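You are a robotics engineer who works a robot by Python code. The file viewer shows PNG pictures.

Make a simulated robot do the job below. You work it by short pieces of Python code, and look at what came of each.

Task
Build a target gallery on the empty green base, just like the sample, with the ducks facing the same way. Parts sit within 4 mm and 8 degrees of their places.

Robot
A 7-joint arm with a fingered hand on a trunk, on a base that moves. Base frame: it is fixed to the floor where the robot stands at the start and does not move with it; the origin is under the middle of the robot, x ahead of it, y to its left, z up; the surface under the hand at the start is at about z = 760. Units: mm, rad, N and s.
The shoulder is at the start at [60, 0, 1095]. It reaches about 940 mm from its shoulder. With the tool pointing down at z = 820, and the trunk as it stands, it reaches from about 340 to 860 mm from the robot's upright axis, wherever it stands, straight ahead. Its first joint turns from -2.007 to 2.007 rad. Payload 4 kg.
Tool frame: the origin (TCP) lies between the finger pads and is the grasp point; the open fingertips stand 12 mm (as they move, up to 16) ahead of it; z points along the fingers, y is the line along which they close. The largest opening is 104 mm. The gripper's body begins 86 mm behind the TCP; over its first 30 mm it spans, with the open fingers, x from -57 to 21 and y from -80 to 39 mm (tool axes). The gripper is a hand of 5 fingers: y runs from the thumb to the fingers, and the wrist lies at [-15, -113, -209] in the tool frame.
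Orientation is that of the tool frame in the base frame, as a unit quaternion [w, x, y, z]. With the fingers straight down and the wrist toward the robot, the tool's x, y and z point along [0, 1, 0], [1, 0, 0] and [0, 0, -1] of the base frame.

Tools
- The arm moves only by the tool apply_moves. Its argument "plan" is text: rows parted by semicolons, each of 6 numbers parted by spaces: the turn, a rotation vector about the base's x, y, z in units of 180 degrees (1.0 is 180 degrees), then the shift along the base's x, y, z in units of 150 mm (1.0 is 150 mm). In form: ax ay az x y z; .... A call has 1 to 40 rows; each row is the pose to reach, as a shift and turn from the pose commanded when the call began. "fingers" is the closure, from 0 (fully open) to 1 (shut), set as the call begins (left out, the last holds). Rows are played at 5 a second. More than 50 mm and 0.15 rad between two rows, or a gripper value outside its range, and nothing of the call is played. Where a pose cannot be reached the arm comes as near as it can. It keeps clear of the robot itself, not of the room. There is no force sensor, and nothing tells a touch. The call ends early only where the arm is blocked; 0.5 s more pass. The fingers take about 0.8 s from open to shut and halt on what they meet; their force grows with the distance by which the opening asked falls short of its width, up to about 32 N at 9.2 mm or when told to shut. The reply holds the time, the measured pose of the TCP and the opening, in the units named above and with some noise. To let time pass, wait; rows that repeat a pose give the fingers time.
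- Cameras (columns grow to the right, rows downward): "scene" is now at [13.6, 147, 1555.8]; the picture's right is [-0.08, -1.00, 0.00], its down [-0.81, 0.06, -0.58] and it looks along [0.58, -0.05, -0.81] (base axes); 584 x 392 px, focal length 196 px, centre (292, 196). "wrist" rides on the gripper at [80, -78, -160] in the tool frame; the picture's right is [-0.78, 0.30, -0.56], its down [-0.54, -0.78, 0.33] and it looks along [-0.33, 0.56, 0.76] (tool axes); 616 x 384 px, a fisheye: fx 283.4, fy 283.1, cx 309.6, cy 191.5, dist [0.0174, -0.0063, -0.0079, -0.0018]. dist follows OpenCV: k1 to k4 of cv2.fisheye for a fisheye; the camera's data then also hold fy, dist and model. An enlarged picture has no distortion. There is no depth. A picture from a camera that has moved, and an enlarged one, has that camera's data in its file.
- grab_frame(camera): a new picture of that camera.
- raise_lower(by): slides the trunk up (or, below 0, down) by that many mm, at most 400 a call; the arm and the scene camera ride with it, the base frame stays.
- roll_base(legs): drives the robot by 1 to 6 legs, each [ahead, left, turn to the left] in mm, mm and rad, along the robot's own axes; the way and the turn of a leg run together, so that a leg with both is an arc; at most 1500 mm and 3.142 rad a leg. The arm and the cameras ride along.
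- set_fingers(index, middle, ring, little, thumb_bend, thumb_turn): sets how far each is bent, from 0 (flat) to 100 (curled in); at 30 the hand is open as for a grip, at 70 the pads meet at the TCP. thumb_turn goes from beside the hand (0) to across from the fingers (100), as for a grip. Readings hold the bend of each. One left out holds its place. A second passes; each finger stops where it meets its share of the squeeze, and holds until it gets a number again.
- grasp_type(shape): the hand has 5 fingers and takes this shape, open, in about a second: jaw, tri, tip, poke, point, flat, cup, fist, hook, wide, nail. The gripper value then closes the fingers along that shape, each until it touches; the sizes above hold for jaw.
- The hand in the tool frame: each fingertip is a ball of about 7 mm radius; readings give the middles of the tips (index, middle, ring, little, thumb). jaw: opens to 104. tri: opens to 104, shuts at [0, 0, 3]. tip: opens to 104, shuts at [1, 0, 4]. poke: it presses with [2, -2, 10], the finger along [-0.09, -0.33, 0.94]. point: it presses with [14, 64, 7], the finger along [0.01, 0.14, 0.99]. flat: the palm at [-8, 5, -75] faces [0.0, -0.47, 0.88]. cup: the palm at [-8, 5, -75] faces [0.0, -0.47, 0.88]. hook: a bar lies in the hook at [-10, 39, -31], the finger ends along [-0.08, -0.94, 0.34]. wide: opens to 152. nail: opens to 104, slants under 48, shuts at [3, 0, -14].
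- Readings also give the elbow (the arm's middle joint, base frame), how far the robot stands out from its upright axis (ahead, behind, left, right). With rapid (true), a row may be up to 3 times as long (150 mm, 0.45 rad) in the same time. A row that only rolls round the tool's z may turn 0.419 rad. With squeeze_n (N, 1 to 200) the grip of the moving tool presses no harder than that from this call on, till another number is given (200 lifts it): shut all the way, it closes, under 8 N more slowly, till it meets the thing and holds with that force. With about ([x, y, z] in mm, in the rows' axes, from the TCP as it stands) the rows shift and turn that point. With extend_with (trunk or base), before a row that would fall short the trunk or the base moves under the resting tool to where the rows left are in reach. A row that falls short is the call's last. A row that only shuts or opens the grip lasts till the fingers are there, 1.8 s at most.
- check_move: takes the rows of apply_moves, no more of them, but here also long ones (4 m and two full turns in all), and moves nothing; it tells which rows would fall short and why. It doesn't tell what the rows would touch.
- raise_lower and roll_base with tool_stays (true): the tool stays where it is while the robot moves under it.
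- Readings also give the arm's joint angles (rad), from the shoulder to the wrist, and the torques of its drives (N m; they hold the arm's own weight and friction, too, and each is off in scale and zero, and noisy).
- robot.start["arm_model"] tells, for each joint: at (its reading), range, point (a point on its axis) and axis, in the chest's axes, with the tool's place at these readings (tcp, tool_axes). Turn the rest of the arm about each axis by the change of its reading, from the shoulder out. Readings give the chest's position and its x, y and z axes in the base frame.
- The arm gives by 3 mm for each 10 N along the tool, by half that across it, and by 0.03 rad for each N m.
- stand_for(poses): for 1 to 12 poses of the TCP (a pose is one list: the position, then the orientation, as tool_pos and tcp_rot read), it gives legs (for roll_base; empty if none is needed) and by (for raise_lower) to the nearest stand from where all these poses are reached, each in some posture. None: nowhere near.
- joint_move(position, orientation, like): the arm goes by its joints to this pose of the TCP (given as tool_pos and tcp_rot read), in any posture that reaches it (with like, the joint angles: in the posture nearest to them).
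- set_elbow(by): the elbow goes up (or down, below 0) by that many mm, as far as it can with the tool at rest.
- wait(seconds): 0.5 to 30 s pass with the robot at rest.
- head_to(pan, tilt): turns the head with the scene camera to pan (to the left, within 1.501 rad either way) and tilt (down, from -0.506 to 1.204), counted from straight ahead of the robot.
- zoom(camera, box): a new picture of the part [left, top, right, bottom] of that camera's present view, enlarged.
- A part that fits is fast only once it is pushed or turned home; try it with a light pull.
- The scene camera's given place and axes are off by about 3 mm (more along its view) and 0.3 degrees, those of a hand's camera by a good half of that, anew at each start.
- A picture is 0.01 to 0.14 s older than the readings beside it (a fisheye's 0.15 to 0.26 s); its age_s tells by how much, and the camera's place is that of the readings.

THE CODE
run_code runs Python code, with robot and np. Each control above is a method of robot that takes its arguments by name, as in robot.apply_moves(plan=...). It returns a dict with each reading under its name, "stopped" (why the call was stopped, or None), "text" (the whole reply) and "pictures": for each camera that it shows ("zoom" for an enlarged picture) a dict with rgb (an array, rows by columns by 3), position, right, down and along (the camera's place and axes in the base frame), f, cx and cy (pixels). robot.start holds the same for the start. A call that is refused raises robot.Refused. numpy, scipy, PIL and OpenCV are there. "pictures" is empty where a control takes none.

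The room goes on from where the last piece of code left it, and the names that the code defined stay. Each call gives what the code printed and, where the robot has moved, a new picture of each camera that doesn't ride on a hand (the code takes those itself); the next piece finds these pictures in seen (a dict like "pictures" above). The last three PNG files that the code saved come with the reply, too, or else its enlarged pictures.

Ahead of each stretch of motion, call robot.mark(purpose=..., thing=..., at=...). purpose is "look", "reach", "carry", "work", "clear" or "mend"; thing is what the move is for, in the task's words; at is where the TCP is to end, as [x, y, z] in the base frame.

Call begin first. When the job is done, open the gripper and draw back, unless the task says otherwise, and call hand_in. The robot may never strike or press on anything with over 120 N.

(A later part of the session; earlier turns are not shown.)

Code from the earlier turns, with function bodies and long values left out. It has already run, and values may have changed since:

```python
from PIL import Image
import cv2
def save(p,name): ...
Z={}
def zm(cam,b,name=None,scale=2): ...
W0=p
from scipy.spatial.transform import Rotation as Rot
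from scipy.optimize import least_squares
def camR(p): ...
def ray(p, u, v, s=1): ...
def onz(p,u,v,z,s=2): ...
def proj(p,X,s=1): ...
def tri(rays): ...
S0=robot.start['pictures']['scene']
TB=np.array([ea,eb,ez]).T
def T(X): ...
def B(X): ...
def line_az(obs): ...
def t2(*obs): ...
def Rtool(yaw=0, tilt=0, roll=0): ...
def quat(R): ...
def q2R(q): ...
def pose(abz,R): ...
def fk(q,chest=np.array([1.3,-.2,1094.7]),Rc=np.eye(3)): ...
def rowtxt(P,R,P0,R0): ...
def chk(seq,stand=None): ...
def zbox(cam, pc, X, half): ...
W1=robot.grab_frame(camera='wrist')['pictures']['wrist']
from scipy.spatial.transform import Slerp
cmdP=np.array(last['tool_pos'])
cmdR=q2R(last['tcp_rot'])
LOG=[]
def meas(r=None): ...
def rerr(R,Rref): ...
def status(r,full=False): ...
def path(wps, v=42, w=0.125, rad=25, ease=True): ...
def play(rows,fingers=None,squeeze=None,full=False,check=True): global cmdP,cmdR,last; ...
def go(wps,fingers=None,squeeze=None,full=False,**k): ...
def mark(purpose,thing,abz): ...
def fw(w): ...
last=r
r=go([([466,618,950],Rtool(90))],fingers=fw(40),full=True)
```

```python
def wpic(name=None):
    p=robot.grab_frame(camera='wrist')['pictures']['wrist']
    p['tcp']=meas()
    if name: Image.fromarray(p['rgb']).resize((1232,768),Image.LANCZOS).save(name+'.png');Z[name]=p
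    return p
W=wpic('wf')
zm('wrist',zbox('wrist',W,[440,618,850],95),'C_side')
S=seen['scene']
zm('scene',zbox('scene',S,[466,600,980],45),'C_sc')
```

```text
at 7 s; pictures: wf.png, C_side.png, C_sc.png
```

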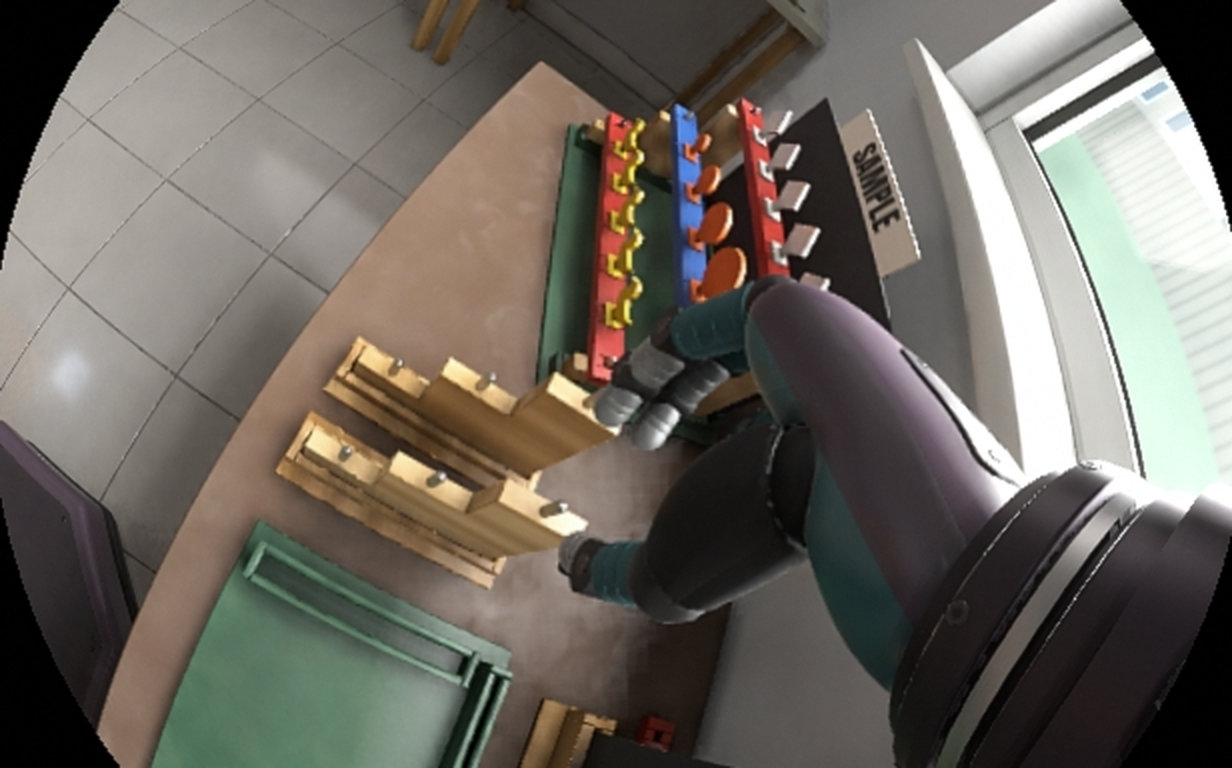

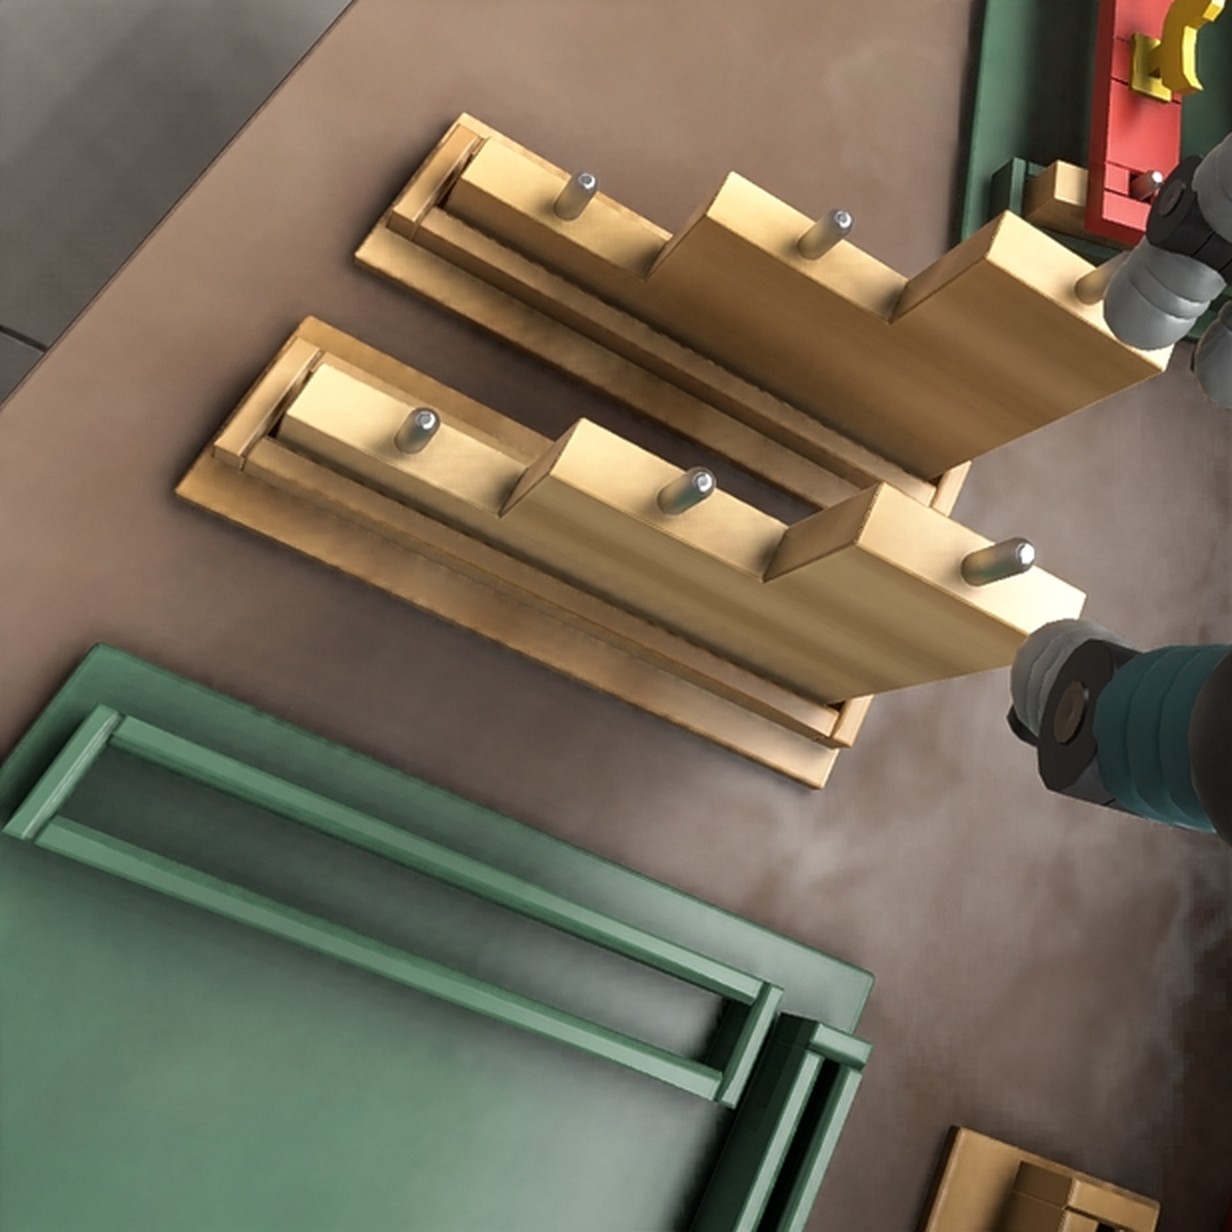

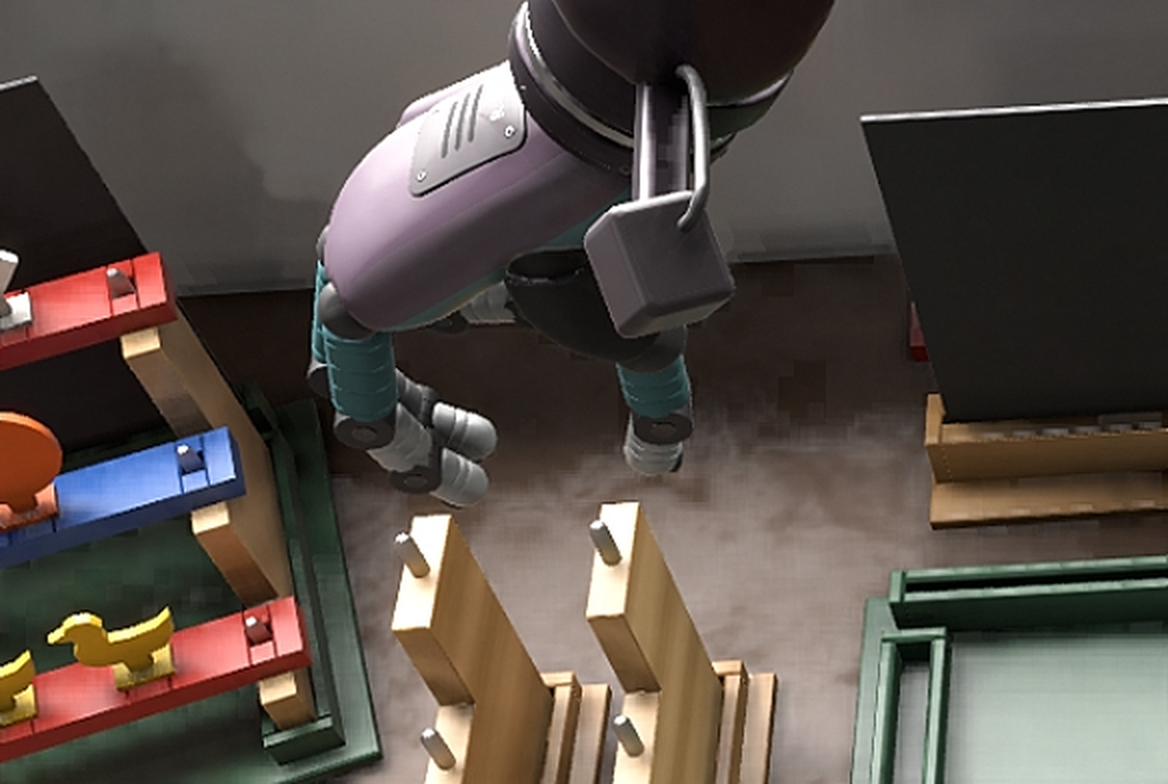

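```python
def tool_plane(p,u,v,x,s=2,r=None):
    r=r or last
    P=np.array(r['tool_pos']);R=q2R(r['tcp_rot']);o,d=ray(p,u,v,s);o=R.T@(o-P);d=R.T@d
    return o+d*(x-o[0])/d[0]
for n,q,x in [('idx tip',(466,481),7.5),('idx DIP',(413,481),14),('idx PIP',(363,434),15),('idx MCP',(347,310),17),('mid tip',(474,437),-9),('mid PIP back',(307,372),-9),('mid MCP back',(318,240),-9),('thumb IP',(664,426),8),('idx PIP back',(335,432),7.5)]:
    print(n,tool_plane(Z['C_sc'],*q,x))
zm('wrist',zbox('wrist',W,[380,545,775],32),'C_f')
zm('wrist',zbox('wrist',W,[512,540,775],32),'C_b')
zm('wrist',zbox('wrist',W,[375,618,785],32),'C_s')
```

```text
idx tip [ 7.5 24.9 -0.3]
idx DIP [ 14.   35.9 -10.2]
idx PIP [ 15.   41.4 -34.3]
idx MCP [ 17.   25.8 -89. ]
mid tip [-9.  25.1 -0.3]
mid PIP back [ -9.   61.5 -34.5]
mid MCP back [ -9.   38.3 -88.8]
thumb IP [  8.  -38.5 -21.2]
idx PIP back [  7.5  53.4 -26.7]
at 7 s; pictures: C_f.png, C_b.png, C_s.png
```

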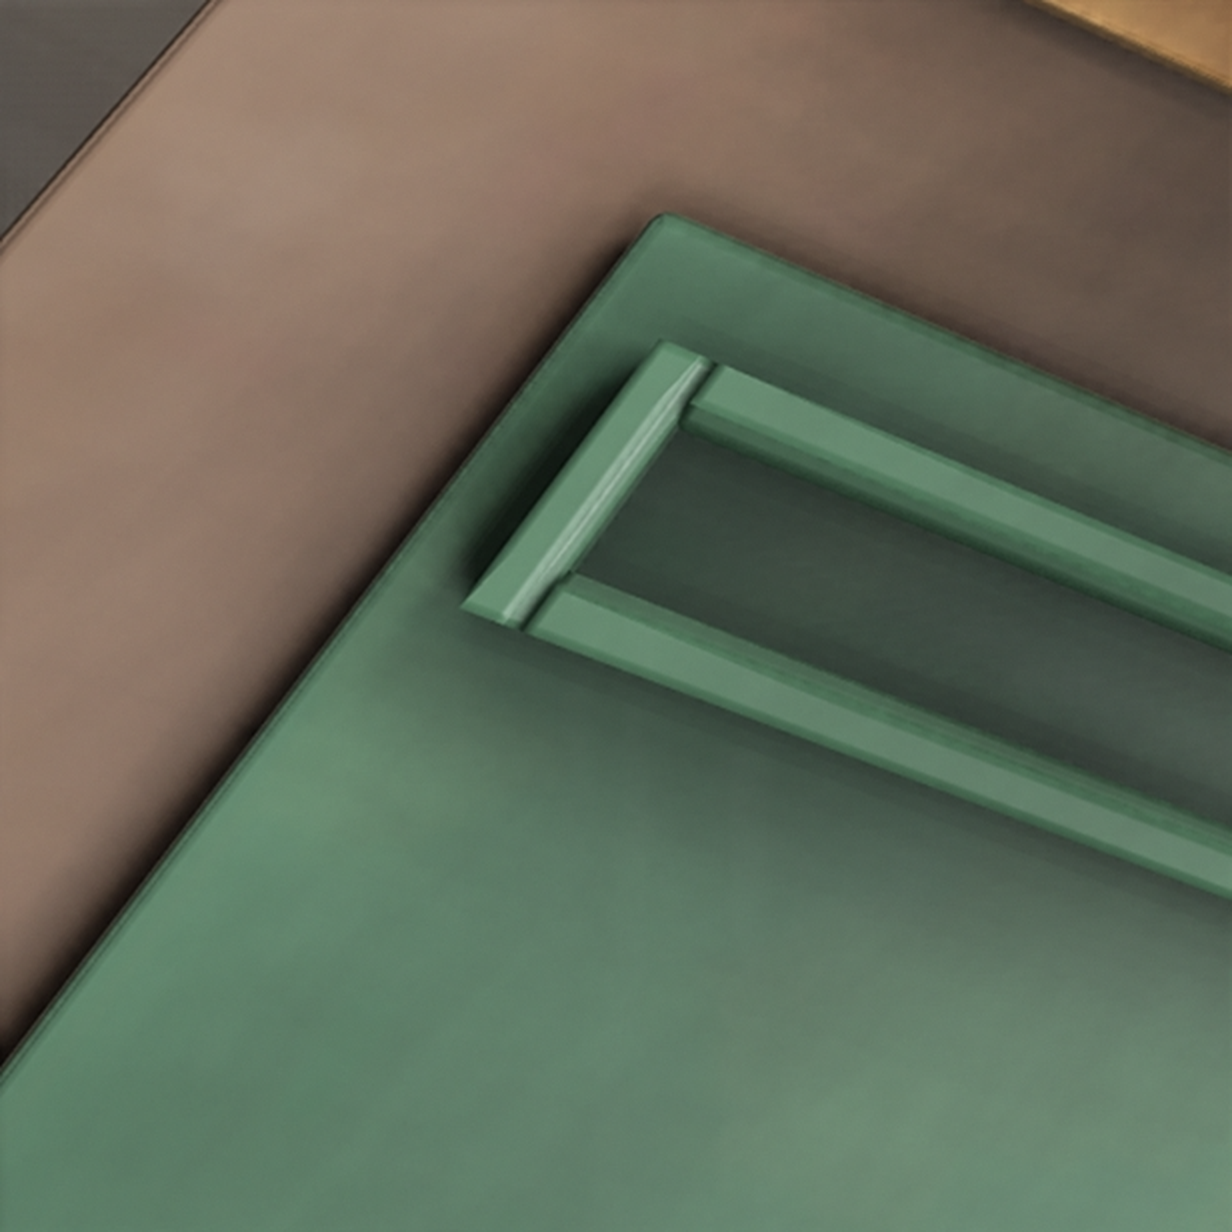

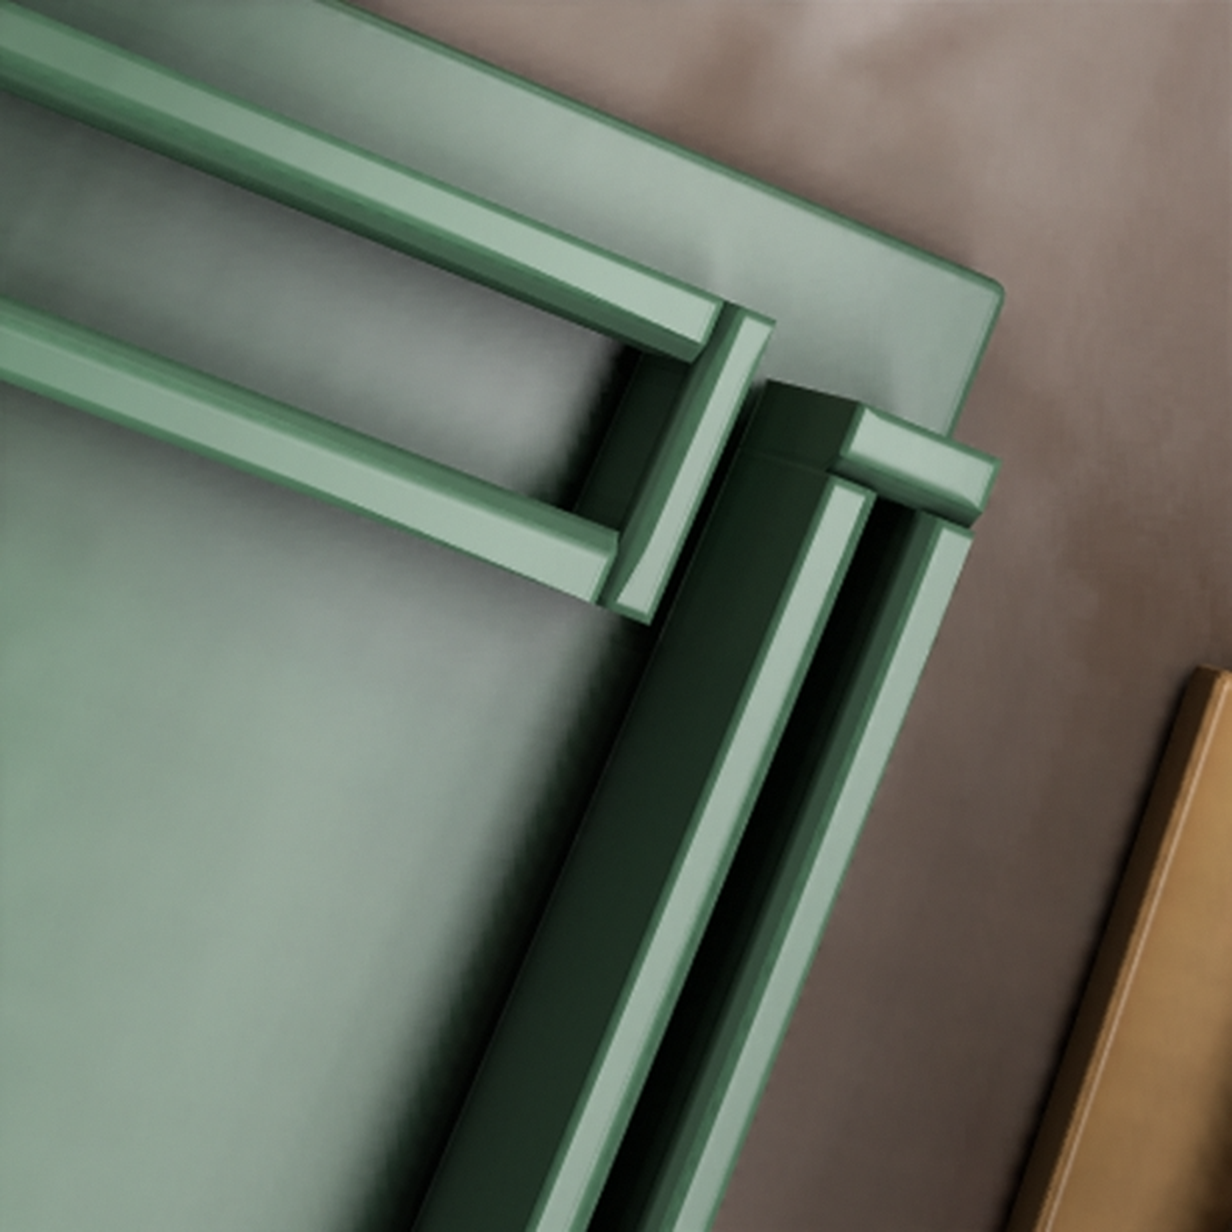

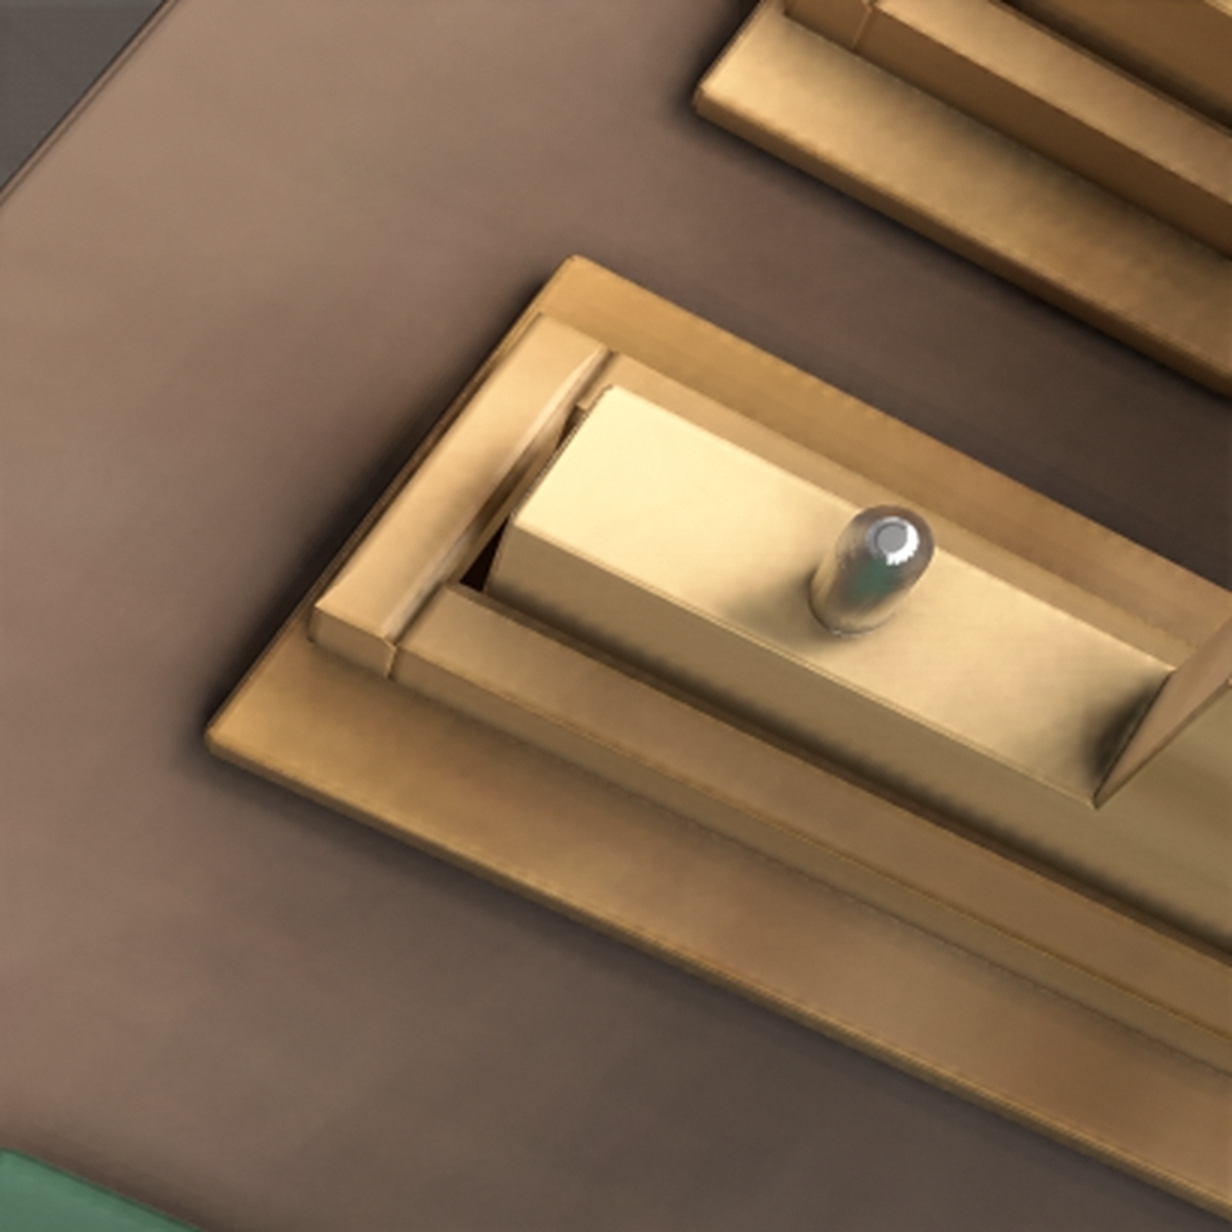

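```python
from scipy.ndimage import map_coordinates, gaussian_filter
HE={'w':np.zeros(6),'s':np.zeros(6)}   # camera-frame corrections: rot (deg), shift (mm)
def kind(p): return 's' if p['rgb'].shape[1]==584 else 'w'
def cam(p,he=None):
    he=HE[kind(p)] if he is None else he
    R=TB.T@camR(p);U,_,Vt=np.linalg.svd(R);R=U@Vt
    return R@Rot.from_rotvec(he[:3],degrees=True).as_matrix(),T(p['position'])+R@he[3:]
def prj(p,X,c=None):
    R,o=c or cam(p);q=(np.atleast_2d(X)-o)@R
    return np.c_[p['f']*q[:,0]/q[:,2]+p['cx'],p['f']*q[:,1]/q[:,2]+p['cy']]
def bp(p,u,v,z,s=2):
    R,o=cam(p);d=R@np.array([(u/s-p['cx'])/p['f'],(v/s-p['cy'])/p['f'],1]);return o+d*(z-o[2])/d[2]
def rect(x0,x1,y0,y1,z): 
    c=[(x0,y0,z),(x1,y0,z),(x1,y1,z),(x0,y1,z)];return [(c[i],c[(i+1)%4]) for i in range(4)]
def Rv(v): return Rot.from_rotvec(v,degrees=True).as_matrix()
def place(segs,boxes,x):
    # x: a,b,z, rx,ry,rz(deg)
    R=Rv(x[3:6]);t=np.array(x[:3]);return np.array(segs,float)@R.T+t,[(R,t,np.array(lo,float),np.array(hi,float)) for lo,hi in boxes]
def hidden(X,o,boxes,m=0.35):
    h=np.zeros(len(X),bool)
    for R,t,lo,hi in boxes:
        Xl=(X-t)@R;ol=(o-t)@R;d=ol-Xl;d[np.abs(d)<1e-9]=1e-9
        t1=(lo+m-Xl)/d;t2=(hi-m-Xl)/d
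        tn=np.minimum(t1,t2).max(1);tf=np.maximum(t1,t2).min(1)
        h|=(tn<tf)&(tf>0)&(tn<1)
    return h
def prep(p):
    if 'g' not in p: p['g']=np.stack([gaussian_filter(np.sqrt(p['rgb'][...,k].astype(float)+4)*16,0.7) for k in range(3)],-1)
    return p['g']
def samples(p,segs,boxes,c,step=7):
    idx=[];ts=[]
    a=prj(p,segs[:,0],c);b=prj(p,segs[:,1],c)
    for i in range(len(segs)):
        n=int(min(60,max(1,np.linalg.norm(a[i]-b[i])/step)))
        for t in (np.arange(n)+.5)/n*0.86+0.07: idx.append(i);ts.append(t)
    idx=np.array(idx);ts=np.array(ts)[:,None]
    X=segs[idx,0]*(1-ts)+segs[idx,1]*ts;uv=prj(p,X,c);H,Wd=p['rgb'].shape[:2]
    ok=(uv[:,0]>6)&(uv[:,0]<Wd-6)&(uv[:,1]>6)&(uv[:,1]<H-6)&~hidden(X,c[1],boxes)&(((X-c[1])@c[0])[:,2]>20)
    if 'mask' in p: ok&=~p['mask'][np.clip(uv[:,1].astype(int),0,H-1),np.clip(uv[:,0].astype(int),0,Wd-1)]
    d=(b-a)[idx];d/=np.linalg.norm(d,axis=1)[:,None]+1e-9
    return idx[ok],ts[ok],uv[ok],d[ok]
def search(p,uv,d,rng,thr=2.0):
    g=prep(p);n=np.c_[-d[:,1],d[:,0]];k=np.arange(-rng-1,rng+1.01,0.5);prof=0
    for l in (-2,-1,0,1,2):
        q=uv[:,None]+n[:,None]*k[None,:,None]+d[:,None]*l-0.5
        prof=prof+np.stack([map_coordinates(g[...,c],[q[...,1],q[...,0]],order=1,mode='nearest') for c in range(3)],-1)/5
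    G=np.linalg.norm(prof[:,2:]-prof[:,:-2],axis=2);kk=k[1:-1]
    pk=np.zeros_like(G,bool);pk[:,1:-1]=(G[:,1:-1]>=G[:,:-2])&(G[:,1:-1]>=G[:,2:])
    sc=np.where(pk,np.sqrt(G)*np.exp(-0.5*(kk/(0.8*rng))**2),0);j=np.clip(sc.argmax(1),1,len(kk)-2);i=np.arange(len(uv))
    y0,y1,y2=G[i,j-1],G[i,j],G[i,j+1];den=y0-2*y1+y2
    off=kk[j]+0.5*np.clip(np.where(den<-1e-6,0.5*(y0-y2)/np.minimum(den,-1e-6),0),-1,1)
    return uv+n*off[:,None],n,(y1>thr)&(sc.max(1)>0)
def efit(pics,model,x0,sig,camf=None,rngs=(3,2,1.2,0.8),verbose=True,step=7):
    # model(x,k)->(segs,boxes); rngs in mm
    x0=np.array(x0,float);sig=np.array(sig,float);x=x0.copy();free=sig>0
    camf=camf or (lambda x,k,C=[cam(p) for p in pics]:C[k])
    for rg in rngs:
        D=[]
        for k,p in enumerate(pics):
            segs,boxes=model(x,k);c=camf(x,k);idx,ts,uv,d=samples(p,segs,boxes,c,step)
            if len(idx)==0: D.append(None);continue
            X=segs[idx,0]*(1-ts)+segs[idx,1]*ts;sc=p['f']/np.median(((X-c[1])@c[0])[:,2])
            q,n,ok=search(p,uv,d,max(2,int(round(rg*sc))));D.append((idx[ok],ts[ok],q[ok],n[ok],max(0.5,0.2*sc,0.25*rg*sc*0.5),sc))
        def res(y,raw=False):
            xx=x0.copy();xx[free]=y;out=[]
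            for k,p in enumerate(pics):
                if D[k] is None or len(D[k][0])==0: continue
                idx,ts,q,n,s,sc=D[k];segs,_=model(xx,k)
                e=((prj(p,segs[idx,0]*(1-ts)+segs[idx,1]*ts,camf(xx,k))-q)*n).sum(1)
                out.append(e/sc if raw else np.sign(e)*np.sqrt(np.log1p((e/s)**2))*0.6)
            return out if raw else np.r_[np.concatenate(out),(y-x0[free])/sig[free]]
        s=least_squares(res,x[free],diff_step=None,x_scale=np.minimum(sig[free],1),method='lm',max_nfev=40*free.sum());x[free]=s.x
    sd=np.zeros(len(x));sd[free]=np.sqrt(np.diag(np.linalg.inv(s.jac.T@s.jac)))
    if verbose: print(' fit n,med mm:',[(len(e),round(float(np.median(np.abs(e))),2)) for e in res(s.x,True)])
    return x,sd
def overlay(p,mods,name=None,c=None,s=2):
    im=cv2.resize(p['rgb'],None,fx=s,fy=s,interpolation=cv2.INTER_CUBIC).copy();c=c or cam(p)
    boxes=sum([m[1] for m in mods],[])
    for (segs,_),col in zip(mods,[(255,0,255),(0,255,255),(0,0,255),(0,255,0)]*5):
        _,_,uv,_=samples(p,segs,boxes,c,3)
        for u,v in uv*s: cv2.circle(im,(int((u-.5)*16),int((v-.5)*16)),18,col,-1,cv2.LINE_AA,4)
    if name: Image.fromarray(im).save(name+'.png')
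    return im
def m_side(x,d=(44,45,32,12)):
    # origin: bottom centre
    L,H,h1,t=d;t/=2;xs=[-1.5*L,-.5*L,.5*L,1.5*L];hs=[h1,h1+H,h1+2*H];S=[]
    prof=[(xs[0],0),(xs[0],hs[0]),(xs[1],hs[0]),(xs[1],hs[1]),(xs[2],hs[1]),(xs[2],hs[2]),(xs[3],hs[2]),(xs[3],0)]
    for i in range(8):
        p,q=prof[i],prof[(i+1)%8]
        S+=[((p[0],y,p[1]),(q[0],y,q[1])) for y in (-t,t)]+[((p[0],-t,p[1]),(p[0],t,p[1]))]
    return place(S,[((xs[i],-t,0),(xs[3],t,hs[i])) for i in range(3)],x)
def m_base(x,d):
    # origin: centre between the side slots at plate top
    sb,sl,sw,sh,ba,bl,bw,bh,p0,p1,pw=d;S=rect(p0,p1,-pw,pw,0);Bx=[]
    for y in (-sb,sb):
        S+=rect(-sl,sl,y-sw,y+sw,sh);Bx+=[((-sl,y-sw,0),(sl,y+sw,sh))]
    S+=rect(ba-bw,ba+bw,-bl,bl,bh);Bx+=[((ba-bw,-bl,0),(ba+bw,bl,bh))]
    return place(S,Bx,x)
def t3(*obs):
    rs=[]
    for n,u,v in obs:
        p=Z[n];R,o=cam(p);d=R@np.array([(u/2-p['cx'])/p['f'],(v/2-p['cy'])/p['f'],1]);rs.append((o,d/np.linalg.norm(d)))
    X,e=tri(rs);return X,np.round(e,1)
print('Lslot fl',t3(('C_f',660,340),('t2',109,625),('w3',8,742)))
print('Lslot br',t3(('C_b',650,620),('t2',206,249),('w3',458,765)))
print('Lslot bl',t3(('C_b',773,322),('t2',139,252),('w3',436,733),('B_bl',283,923)))
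print('back bl',t3(('C_b',999,462),('t2',149,189),('w3',478,727),('B_bl',327,899)))
print('plate fl',t3(('C_f',662,211),('t2',84,676),('s4',75,535)))
print('plate br',t3(('B_br',1137,407),('t2',967,169),('w2',250,1168),('w3',804,1088)))
print('plate fr',t3(('B_br',552,1034),('t2',1027,615),('w4',66,357)))
print('Rslot br',t3(('B_br',1028,431),('t2',949,206),('s4',1051,332)))
print('Rslot fl',t3(('B_br',369,914),('t2',923,579),('s4',865,678)))
print('back br',t3(('B_br',1074,348),('t2',934,145),('w2',167,1046)))
print('side top fr',t3(('C_side',858,543),('t1',552,234),('s2',497,225)),'low',t3(('C_s',512,520),('t1',601,637),('s2',457,608)))
```

```text
Lslot fl (array([369.6, 556.6, 781. ]), array([2.7, 1.5, 1.4]))
Lslot br (array([511.4, 533.8, 779.8]), array([1.3, 1.5, 0.3]))
Lslot bl (array([514.9, 557. , 776.6]), array([2.6, 1. , 2.7, 3. ]))
back bl (array([534.8, 553.3, 784.5]), array([1.8, 1. , 1.8, 2. ]))
plate fl (array([361. , 566.8, 765.8]), array([1.8, 1.1, 0.9]))
plate br (array([536.4, 265.1, 768. ]), array([1.8, 2. , 1.1, 1.8]))
plate fr (array([362.6, 265.6, 762.6]), array([1.6, 1.4, 2. ]))
Rslot br (array([512.7, 275.3, 778.1]), array([0.9, 1.4, 1.5]))
Rslot fl (array([370.2, 298.7, 776.2]), array([0.9, 0.6, 1.3]))
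back br (array([532.5, 278.5, 789.3]), array([1.3, 2. , 2. ]))
side top fr (array([453.3, 613.5, 885.8]), array([1.7, 1.1, 1.3])) low (array([364.8, 612.8, 795.1]), array([1.7, 1.1, 1.2]))
at 7 s; pictures: none, as the robot has not moved
```

```python
PTS=[[('C_f',660,340),('t2',109,625),('w3',8,742)],[('C_b',650,620),('t2',206,249),('w3',458,765)],[('C_b',773,322),('t2',139,252),('B_bl',283,923)],
[('C_b',999,462),('t2',149,189),('w3',478,727),('B_bl',327,899)],[('C_f',662,211),('t2',84,676),('s4',75,535)],[('B_br',1137,407),('t2',967,169),('w2',250,1168),('w3',804,1088)],
[('B_br',552,1034),('t2',1027,615),('w4',66,357),('s4',963,745)],[('B_br',1028,431),('t2',949,206),('s4',1051,332)],[('B_br',369,914),('t2',923,579),('s4',865,678)],[('B_br',1074,348),('t2',934,145),('w2',167,1046)],
[('C_side',858,543),('t1',552,234),('s2',497,225)],[('C_s',512,520),('t1',601,637),('s2',457,608)],[('C_side',1085,594),('t1',528,118),('s2',523,120)],[('C_side',986,257),('t1',347,247),('s2',324,190)],
[('C_side',823,785),('t1',715,296),('s2',704,347),('w3',384,704),('B_bl',176,897)],[('w2',690,221),('s3',940,299),('B_bl',985,985)],[('w3',535,424),('s3',152,161),('B_bl',282,466),('C_sc',861,117)],
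[('w4',420,401),('B_br',929,959),('s5',172,458)],[('w4',200,516),('B_br',777,1150),('s5',139,584)],[('w5',931,912),('s6',623,534)]]
X0=np.array([t3(*o)[0] for o in PTS])
def res(y):
    out=[];X=y[12:].reshape(-1,3)
    for i,o in enumerate(PTS):
        for n,u,v in o:
            p=Z[n];c=cam(p,y[:6] if kind(p)=='w' else y[6:12]);dist=np.linalg.norm(X[i]-c[1])
            out+=list((prj(p,X[i],c)[0]-[u/2,v/2])*dist/p['f']/0.7)
    return np.r_[out,y[:12]/np.array([.2,.2,.2,1.7,1.7,2.5,.3,.3,.3,3,3,5])]
s=least_squares(res,np.r_[np.zeros(12),X0.ravel()],loss='soft_l1');print(np.round(s.x[:12],2).tolist(),np.sqrt(np.mean(s.fun**2)));print(s.x[12:].reshape(-1,3))
HE['w']=s.x[:6];HE['s']=s.x[6:12]
```

```text
[-0.69, -0.65, 0.11, 0.3, -0.06, -0.44, -0.2, -0.13, -0.11, 1.74, -0.52, 6.3] 1.013354470454091
[[ 366.   552.9  785.4]
 [ 505.3  529.5  783.6]
 [ 510.   552.9  780.8]
 [ 528.5  548.8  789.5]
 [ 358.3  563.3  766.6]
 [ 530.3  265.5  767.7]
 [ 356.8  265.7  769.7]
 [ 505.7  275.6  782.5]
 [ 364.2  298.5  784.1]
 [ 526.8  279.2  789.5]
 [ 452.9  612.2  881. ]
 [ 362.7  609.7  794. ]
 [ 495.4  623.8  882.8]
 [ 451.4  671.6  882.7]
 [ 503.2  594.2  764.7]
 [ 595.9  273.9  952.9]
 [ 594.2  533.3  953.1]
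 [ 395.3  221.1  769. ]
 [ 352.4  220.8  769.5]
 [ 429.1 -163.5  771.4]]
at 7 s; pictures: none, as the robot has not moved
```

```python
def vkey(p): return tuple(np.round(p['position'],1))
keys=sorted({vkey(Z[n]) for o in PTS for n,_,_ in o});print(keys)
nk=len(keys)
def res(y,ret=False):
    out=[];V=y[12:12+6*nk].reshape(-1,6);X=y[12+6*nk:].reshape(-1,3)
    for i,o in enumerate(PTS):
        for n,u,v in o:
            p=Z[n];c=cam(p,(y[:6] if kind(p)=='w' else y[6:12])+V[keys.index(vkey(p))]);dist=np.linalg.norm(X[i]-c[1])
            e=(prj(p,X[i],c)[0]-[u/2,v/2])*dist/p['f']
            if ret: print(i,n,np.round(e,1),end='; ')
            out+=list(e/0.5)
    sv=np.array([[.05,.05,.05,.7,.7,.7] if k[2]>1400 else [.3,.3,.3,1,1,1] for k in keys])
    return np.r_[out,y[:12]/np.array([.2,.2,.2,1.7,1.7,2.5,.3,.3,.3,3,3,5]),(V/sv).ravel()]
s=least_squares(res,np.r_[np.zeros(12+6*nk),X0.ravel()],loss='soft_l1');print(np.round(s.x[:12],2).tolist(),np.sqrt(np.mean(s.fun**2)))
for k,v in zip(keys,s.x[12:12+6*nk].reshape(-1,6)): print(k,np.round(v,2).tolist())
print(s.x[12+6*nk:].reshape(-1,3));res(s.x,True);
# the camera's given pose in the tool frame, per reading
for p,r in [(W0,robot.start),(W,last)]:
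    R=q2R(r['tcp_rot']);print('\n',R.T@(p['position']-r['tool_pos']),np.round(R.T@camR(p),4).T.tolist())
```

```text
[(np.float64(13.6), np.float64(147.0), np.float64(1555.8)), (np.float64(107.1), np.float64(357.3), np.float64(1555.7)), (np.float64(109.4), np.float64(358.6), np.float64(1555.2)), (np.float64(385.9), np.float64(-61.1), np.float64(1221.5)), (np.float64(390.6), np.float64(38.2), np.float64(1220.7)), (np.float64(541.6), np.float64(381.3), np.float64(1112.8))]
[-0.08, -0.21, -0.0, 0.01, 0.22, -1.19, 0.0, -0.15, -0.18, 0.37, 0.15, 3.86] 0.9020073892043592
(np.float64(13.6), np.float64(147.0), np.float64(1555.8)) [-0.01, 0.01, 0.01, -0.02, 0.16, 0.29]
(np.float64(107.1), np.float64(357.3), np.float64(1555.7)) [0.0, 0.0, -0.01, 0.17, -0.06, -0.17]
(np.float64(109.4), np.float64(358.6), np.float64(1555.2)) [0.01, -0.01, -0.0, -0.13, -0.08, -0.05]
(np.float64(385.9), np.float64(-61.1), np.float64(1221.5)) [0.01, -0.03, 0.06, -0.54, 0.31, -0.62]
(np.float64(390.6), np.float64(38.2), np.float64(1220.7)) [-0.09, -0.4, 0.1, 0.59, -0.5, -0.02]
(np.float64(541.6), np.float64(381.3), np.float64(1112.8)) [-0.1, -0.05, -0.18, -0.03, 0.23, 0.41]
[[ 367.6  554.9  785. ]
 [ 507.4  532.3  784.6]
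 [ 511.5  555.7  782.3]
 [ 530.2  551.8  790.9]
 [ 359.8  565.5  767.3]
 [ 533.1  267.2  769.5]
 [ 359.6  267.2  768.3]
 [ 508.1  277.4  783.9]
 [ 366.5  300.1  783.7]
 [ 529.5  280.9  791.4]
 [ 452.6  613.4  884.7]
 [ 363.7  611.7  795.4]
 [ 494.4  624.8  887.1]
 [ 451.   672.8  886.1]
 [ 504.8  597.1  766.1]
 [ 597.3  276.   955.3]
 [ 594.3  535.5  956.3]
 [ 398.7  223.   766.3]
 [ 355.4  222.6  766.5]
 [ 434.4 -165.   766.6]]
0 C_f [0.2 0.5]; 0 t2 [-0.   0.9]; 0 w3 [-0.  -0.1]; 1 C_b [-2.2 -0.1]; 1 t2 [0.1 0.4]; 1 w3 [ 0.4 -0.7]; 2 C_b [1.9 0. ]; 2 t2 [ 0.1 -1.4]; 2 B_bl [-0.2  1.1]; 3 C_b [ 0.1 -0.2]; 3 t2 [ 0.2 -0.3]; 3 w3 [ 0.1 -0.3]; 3 B_bl [-0.1  0.5]; 4 C_f [ 0.  -0.1]; 4 t2 [0.1 0.4]; 4 s4 [ 0.1 -0.4]; 5 B_br [ 0.1 -0.4]; 5 t2 [0.1 0.1]; 5 w2 [-1.  -0.3]; 5 w3 [0.4 0.6]; 6 B_br [0.2 0.1]; 6 t2 [ 0.1 -0.1]; 6 w4 [-0.  -0.1]; 6 s4 [-0.3  0.1]; 7 B_br [-0.1  0.2]; 7 t2 [-0.3 -0.1]; 7 s4 [ 0.3 -0.1]; 8 B_br [ 0.  -0.1]; 8 t2 [0.5 0.3]; 8 s4 [-0.3 -0.1]; 9 B_br [ 0.3 -0.1]; 9 t2 [-0.4 -0.4]; 9 w2 [-0.4  0.4]; 10 C_side [-0.1  0.1]; 10 t1 [-0.2 -0.2]; 10 s2 [-0.   0.2]; 11 C_s [ 0.  -0.1]; 11 t1 [ 0.1 -0.2]; 11 s2 [-0.   0.2]; 12 C_side [ 0.2 -0.3]; 12 t1 [ 0.3 -0.1]; 12 s2 [-0.   0.1]; 13 C_side [-0. -0.]; 13 t1 [-0.1 -0.1]; 13 s2 [0.1 0. ]; 14 C_side [-0.7  0.5]; 14 t1 [-0.5  0.3]; 14 s2 [0.1 0.4]; 14 w3 [0.  0.2]; 14 B_bl [ 0.  -3.6]; 15 w2 [0.1 0. ]; 15 s3 [0.2 0.3]; 15 B_bl [-0.1 -0.2]; 16 w3 [-0.5  0.2]; 16 s3 [-0.1 -0.7]; 16 B_bl [ 0.2 -0.1]; 16 C_sc [-0.1 -0. ]; 17 w4 [ 0.  -0.1]; 17 B_br [-0.1  0.1]; 17 s5 [0.1 0. ]; 18 w4 [0.1 0.3]; 18 B_br [-0.2 -0.1]; 18 s5 [-0.  -0.2]; 19 w5 [0.1 0. ]; 19 s6 [-0.1  0. ]; 
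 [  80.4  -76.6 -159.5] [[-0.7773, 0.2951, -0.5556], [-0.5329, -0.7783, 0.3323], [-0.3344, 0.5543, 0.7622]]

 [  79.1  -77.8 -160.4] [[-0.776, 0.296, -0.5571], [-0.5348, -0.777, 0.332], [-0.3346, 0.5555, 0.7612]]
at 7 s; pictures: none, as the robot has not moved
```

```python
def wait(t=0.5):
    global last
    last=robot.wait(seconds=t);return last
bx=zbox('wrist',W,[440,618,850],95)
for i in range(2):
    r=wait();status(r)
    p=zm('wrist',bx)
    print(p['position'].tolist(),p['along'].tolist(),Z['C_side']['position'].tolist(),Z['C_side']['along'].tolist(),p['age_s'])
    g=lambda q:cv2.cvtColor(q['rgb'],cv2.COLOR_RGB2GRAY).astype(np.float32)[50:550,50:450]
    print('shift px',cv2.phaseCorrelate(g(Z['C_side']),g(p)),p['f'])
Z['C_side2']=p
Image.fromarray(p['rgb'][:8,:8]).save('a.png')
```

```text
t 7.8 pos [464.8 616.  952.2] off [-1.2 -2.   2.2] rot off [-0.21, -0.15, -0.04] w 40.0 stopped None
[541.7, 381.3, 1112.8] [0.5005, 0.4102, -0.7624] [541.6, 381.3, 1112.8] [0.5007, 0.4101, -0.7623] 0.19
shift px ((1.8694555046185997, -0.059340935913724024), 0.9598429678344726) 713.5
t 8.3 pos [464.8 616.1 952.2] off [-1.2 -1.9  2.2] rot off [-0.21, -0.15, -0.04] w 40.0 stopped None
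[541.8, 381.3, 1112.8] [0.5004, 0.4102, -0.7624] [541.6, 381.3, 1112.8] [0.5007, 0.4101, -0.7623] 0.167
shift px ((1.8766700778142535, -0.031045192296744517), 0.958381628074646) 713.5
at 8 s; pictures: scene, a.png
```

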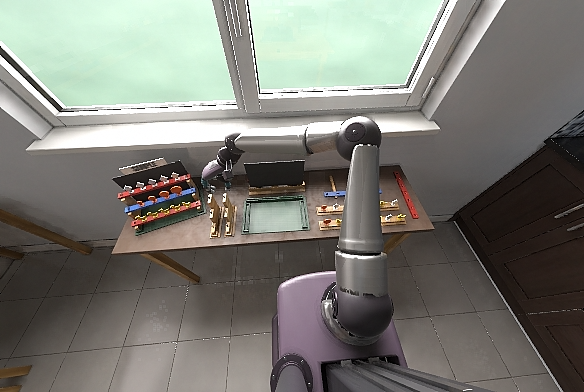

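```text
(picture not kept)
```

```python
HE['w']=np.array([-.08,-.15,0,0,0.2,-1.]);HE['s']=np.array([0,-.15,-.18,.4,.15,3.9])
W=wpic()
for n,X,h in [('C_f',[395,545,775],45),('C_b',[500,540,775],45),('C_s',[390,640,800],50),('C_s2',[465,630,850],55)]: Z[n]=zm('wrist',zbox('wrist',W,X,h))
names=['C_f','C_b','C_s','C_s2','C_side2','w2','w3','A_br','w4','B_br','s2','s4','t1','t2']
pics=[Z[n] for n in names]
grp=[0,0,0,0,0,1,1,1,1,2,3,3,4,4]
x0=np.r_[[438,416,765,0,0,0],[127.5,72,12,16,86,136,7,24,-78,98,150],[429,618,765,0,0,0],[429,678,765,0,0,0],[44,45,31,12],HE['w'],HE['s'],np.zeros(30)]
sg=np.r_[[5,5,5,0,0,1],[2]*11,[5,5,5,1,.3,1],[5,5,0,1,.3,1],[1,1,0,1],[.2,.2,.2,1.7,1.7,2.5],[.3,.3,.3,3,3,5],[.1,.1,.1,.5,.5,.5]*2,[.4,.4,.4,1,1,1],[.05,.05,.05,.5,.5,.5]*2]
def mod(x,k):
    xl=x[23:29].copy();xl[2]=x[19]
    m=[m_base(x[:6],x[6:17]),m_side(x[17:23],x[29:33]),m_side(xl,x[29:33])]
    return np.concatenate([q[0] for q in m]),sum([q[1] for q in m],[])
_c={}
def modc(x,k):
    key=x[:33].tobytes()
    if key not in _c: _c.clear();_c[key]=mod(x,k)
    return _c[key]
def camf(x,k): return cam(pics[k],(x[33:39] if kind(pics[k])=='w' else x[39:45])+x[45+6*grp[k]:51+6*grp[k]])
import time;t0=time.time()
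x,sd=efit(pics,modc,x0,sg,camf,rngs=(3,2,1.2),step=12);print(time.time()-t0)
f2=lambda v:np.round(v,2).tolist()
for a_,b_ in [(0,6),(6,17),(17,23),(23,29),(29,33),(33,39),(39,45),(45,51),(51,57),(57,63),(63,69),(69,75)]: print(f2(x[a_:b_]),f2(sd[a_:b_]))
for k in (4,9,1): overlay(pics[k],[mod(x,k)],'o%d'%k,camf(x,k))
```

```text
fit n,med mm: [(125, 0.09), (160, 0.14), (241, 0.18), (292, 0.12), (337, 0.21), (15, 0.09), (209, 0.35), (201, 0.05), (87, 0.09), (185, 0.11), (238, 0.2), (226, 0.12), (247, 0.19), (213, 0.16)]
56.040555238723755
[439.02, 416.06, 768.32, 0.0, 0.0, -0.05] [1.01, 0.97, 1.97, 0.0, 0.0, 0.13]
[126.13, 71.9, 11.34, 11.61, 85.45, 133.53, 6.62, 19.72, -78.99, 97.56, 149.52] [0.31, 0.19, 0.03, 0.13, 0.26, 0.37, 0.03, 0.37, 0.2, 0.37, 0.37]
[429.77, 619.3, 765.42, 0.49, -0.02, 0.93] [1.14, 1.21, 1.96, 0.1, 0.11, 0.14]
[428.13, 676.66, 765.0, -1.15, 0.6, 0.07] [1.21, 1.31, 0.0, 0.12, 0.13, 0.16]
[43.66, 44.92, 31.0, 11.74] [0.12, 0.19, 0.0, 0.05]
[-0.07, -0.06, -0.07, -1.37, 0.23, -1.77] [0.1, 0.1, 0.11, 1.19, 1.03, 1.53]
[-0.12, -0.12, -0.16, -0.64, -1.38, 6.18] [0.09, 0.1, 0.11, 1.36, 1.62, 1.77]
[-0.06, 0.07, -0.01, -0.43, 0.25, 0.5] [0.08, 0.08, 0.07, 0.47, 0.48, 0.45]
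[0.05, -0.02, -0.02, 0.27, -0.25, -0.43] [0.08, 0.08, 0.07, 0.46, 0.47, 0.44]
[0.1, -0.31, 0.18, 0.19, 0.02, -0.41] [0.12, 0.15, 0.11, 0.75, 0.88, 0.72]
[-0.0, 0.0, 0.01, 0.03, 0.05, -0.18] [0.04, 0.04, 0.04, 0.46, 0.46, 0.42]
[-0.0, -0.0, -0.01, -0.05, -0.09, 0.2] [0.04, 0.04, 0.04, 0.46, 0.46, 0.42]
at 8 s; pictures: o4.png, o9.png, o1.png
```

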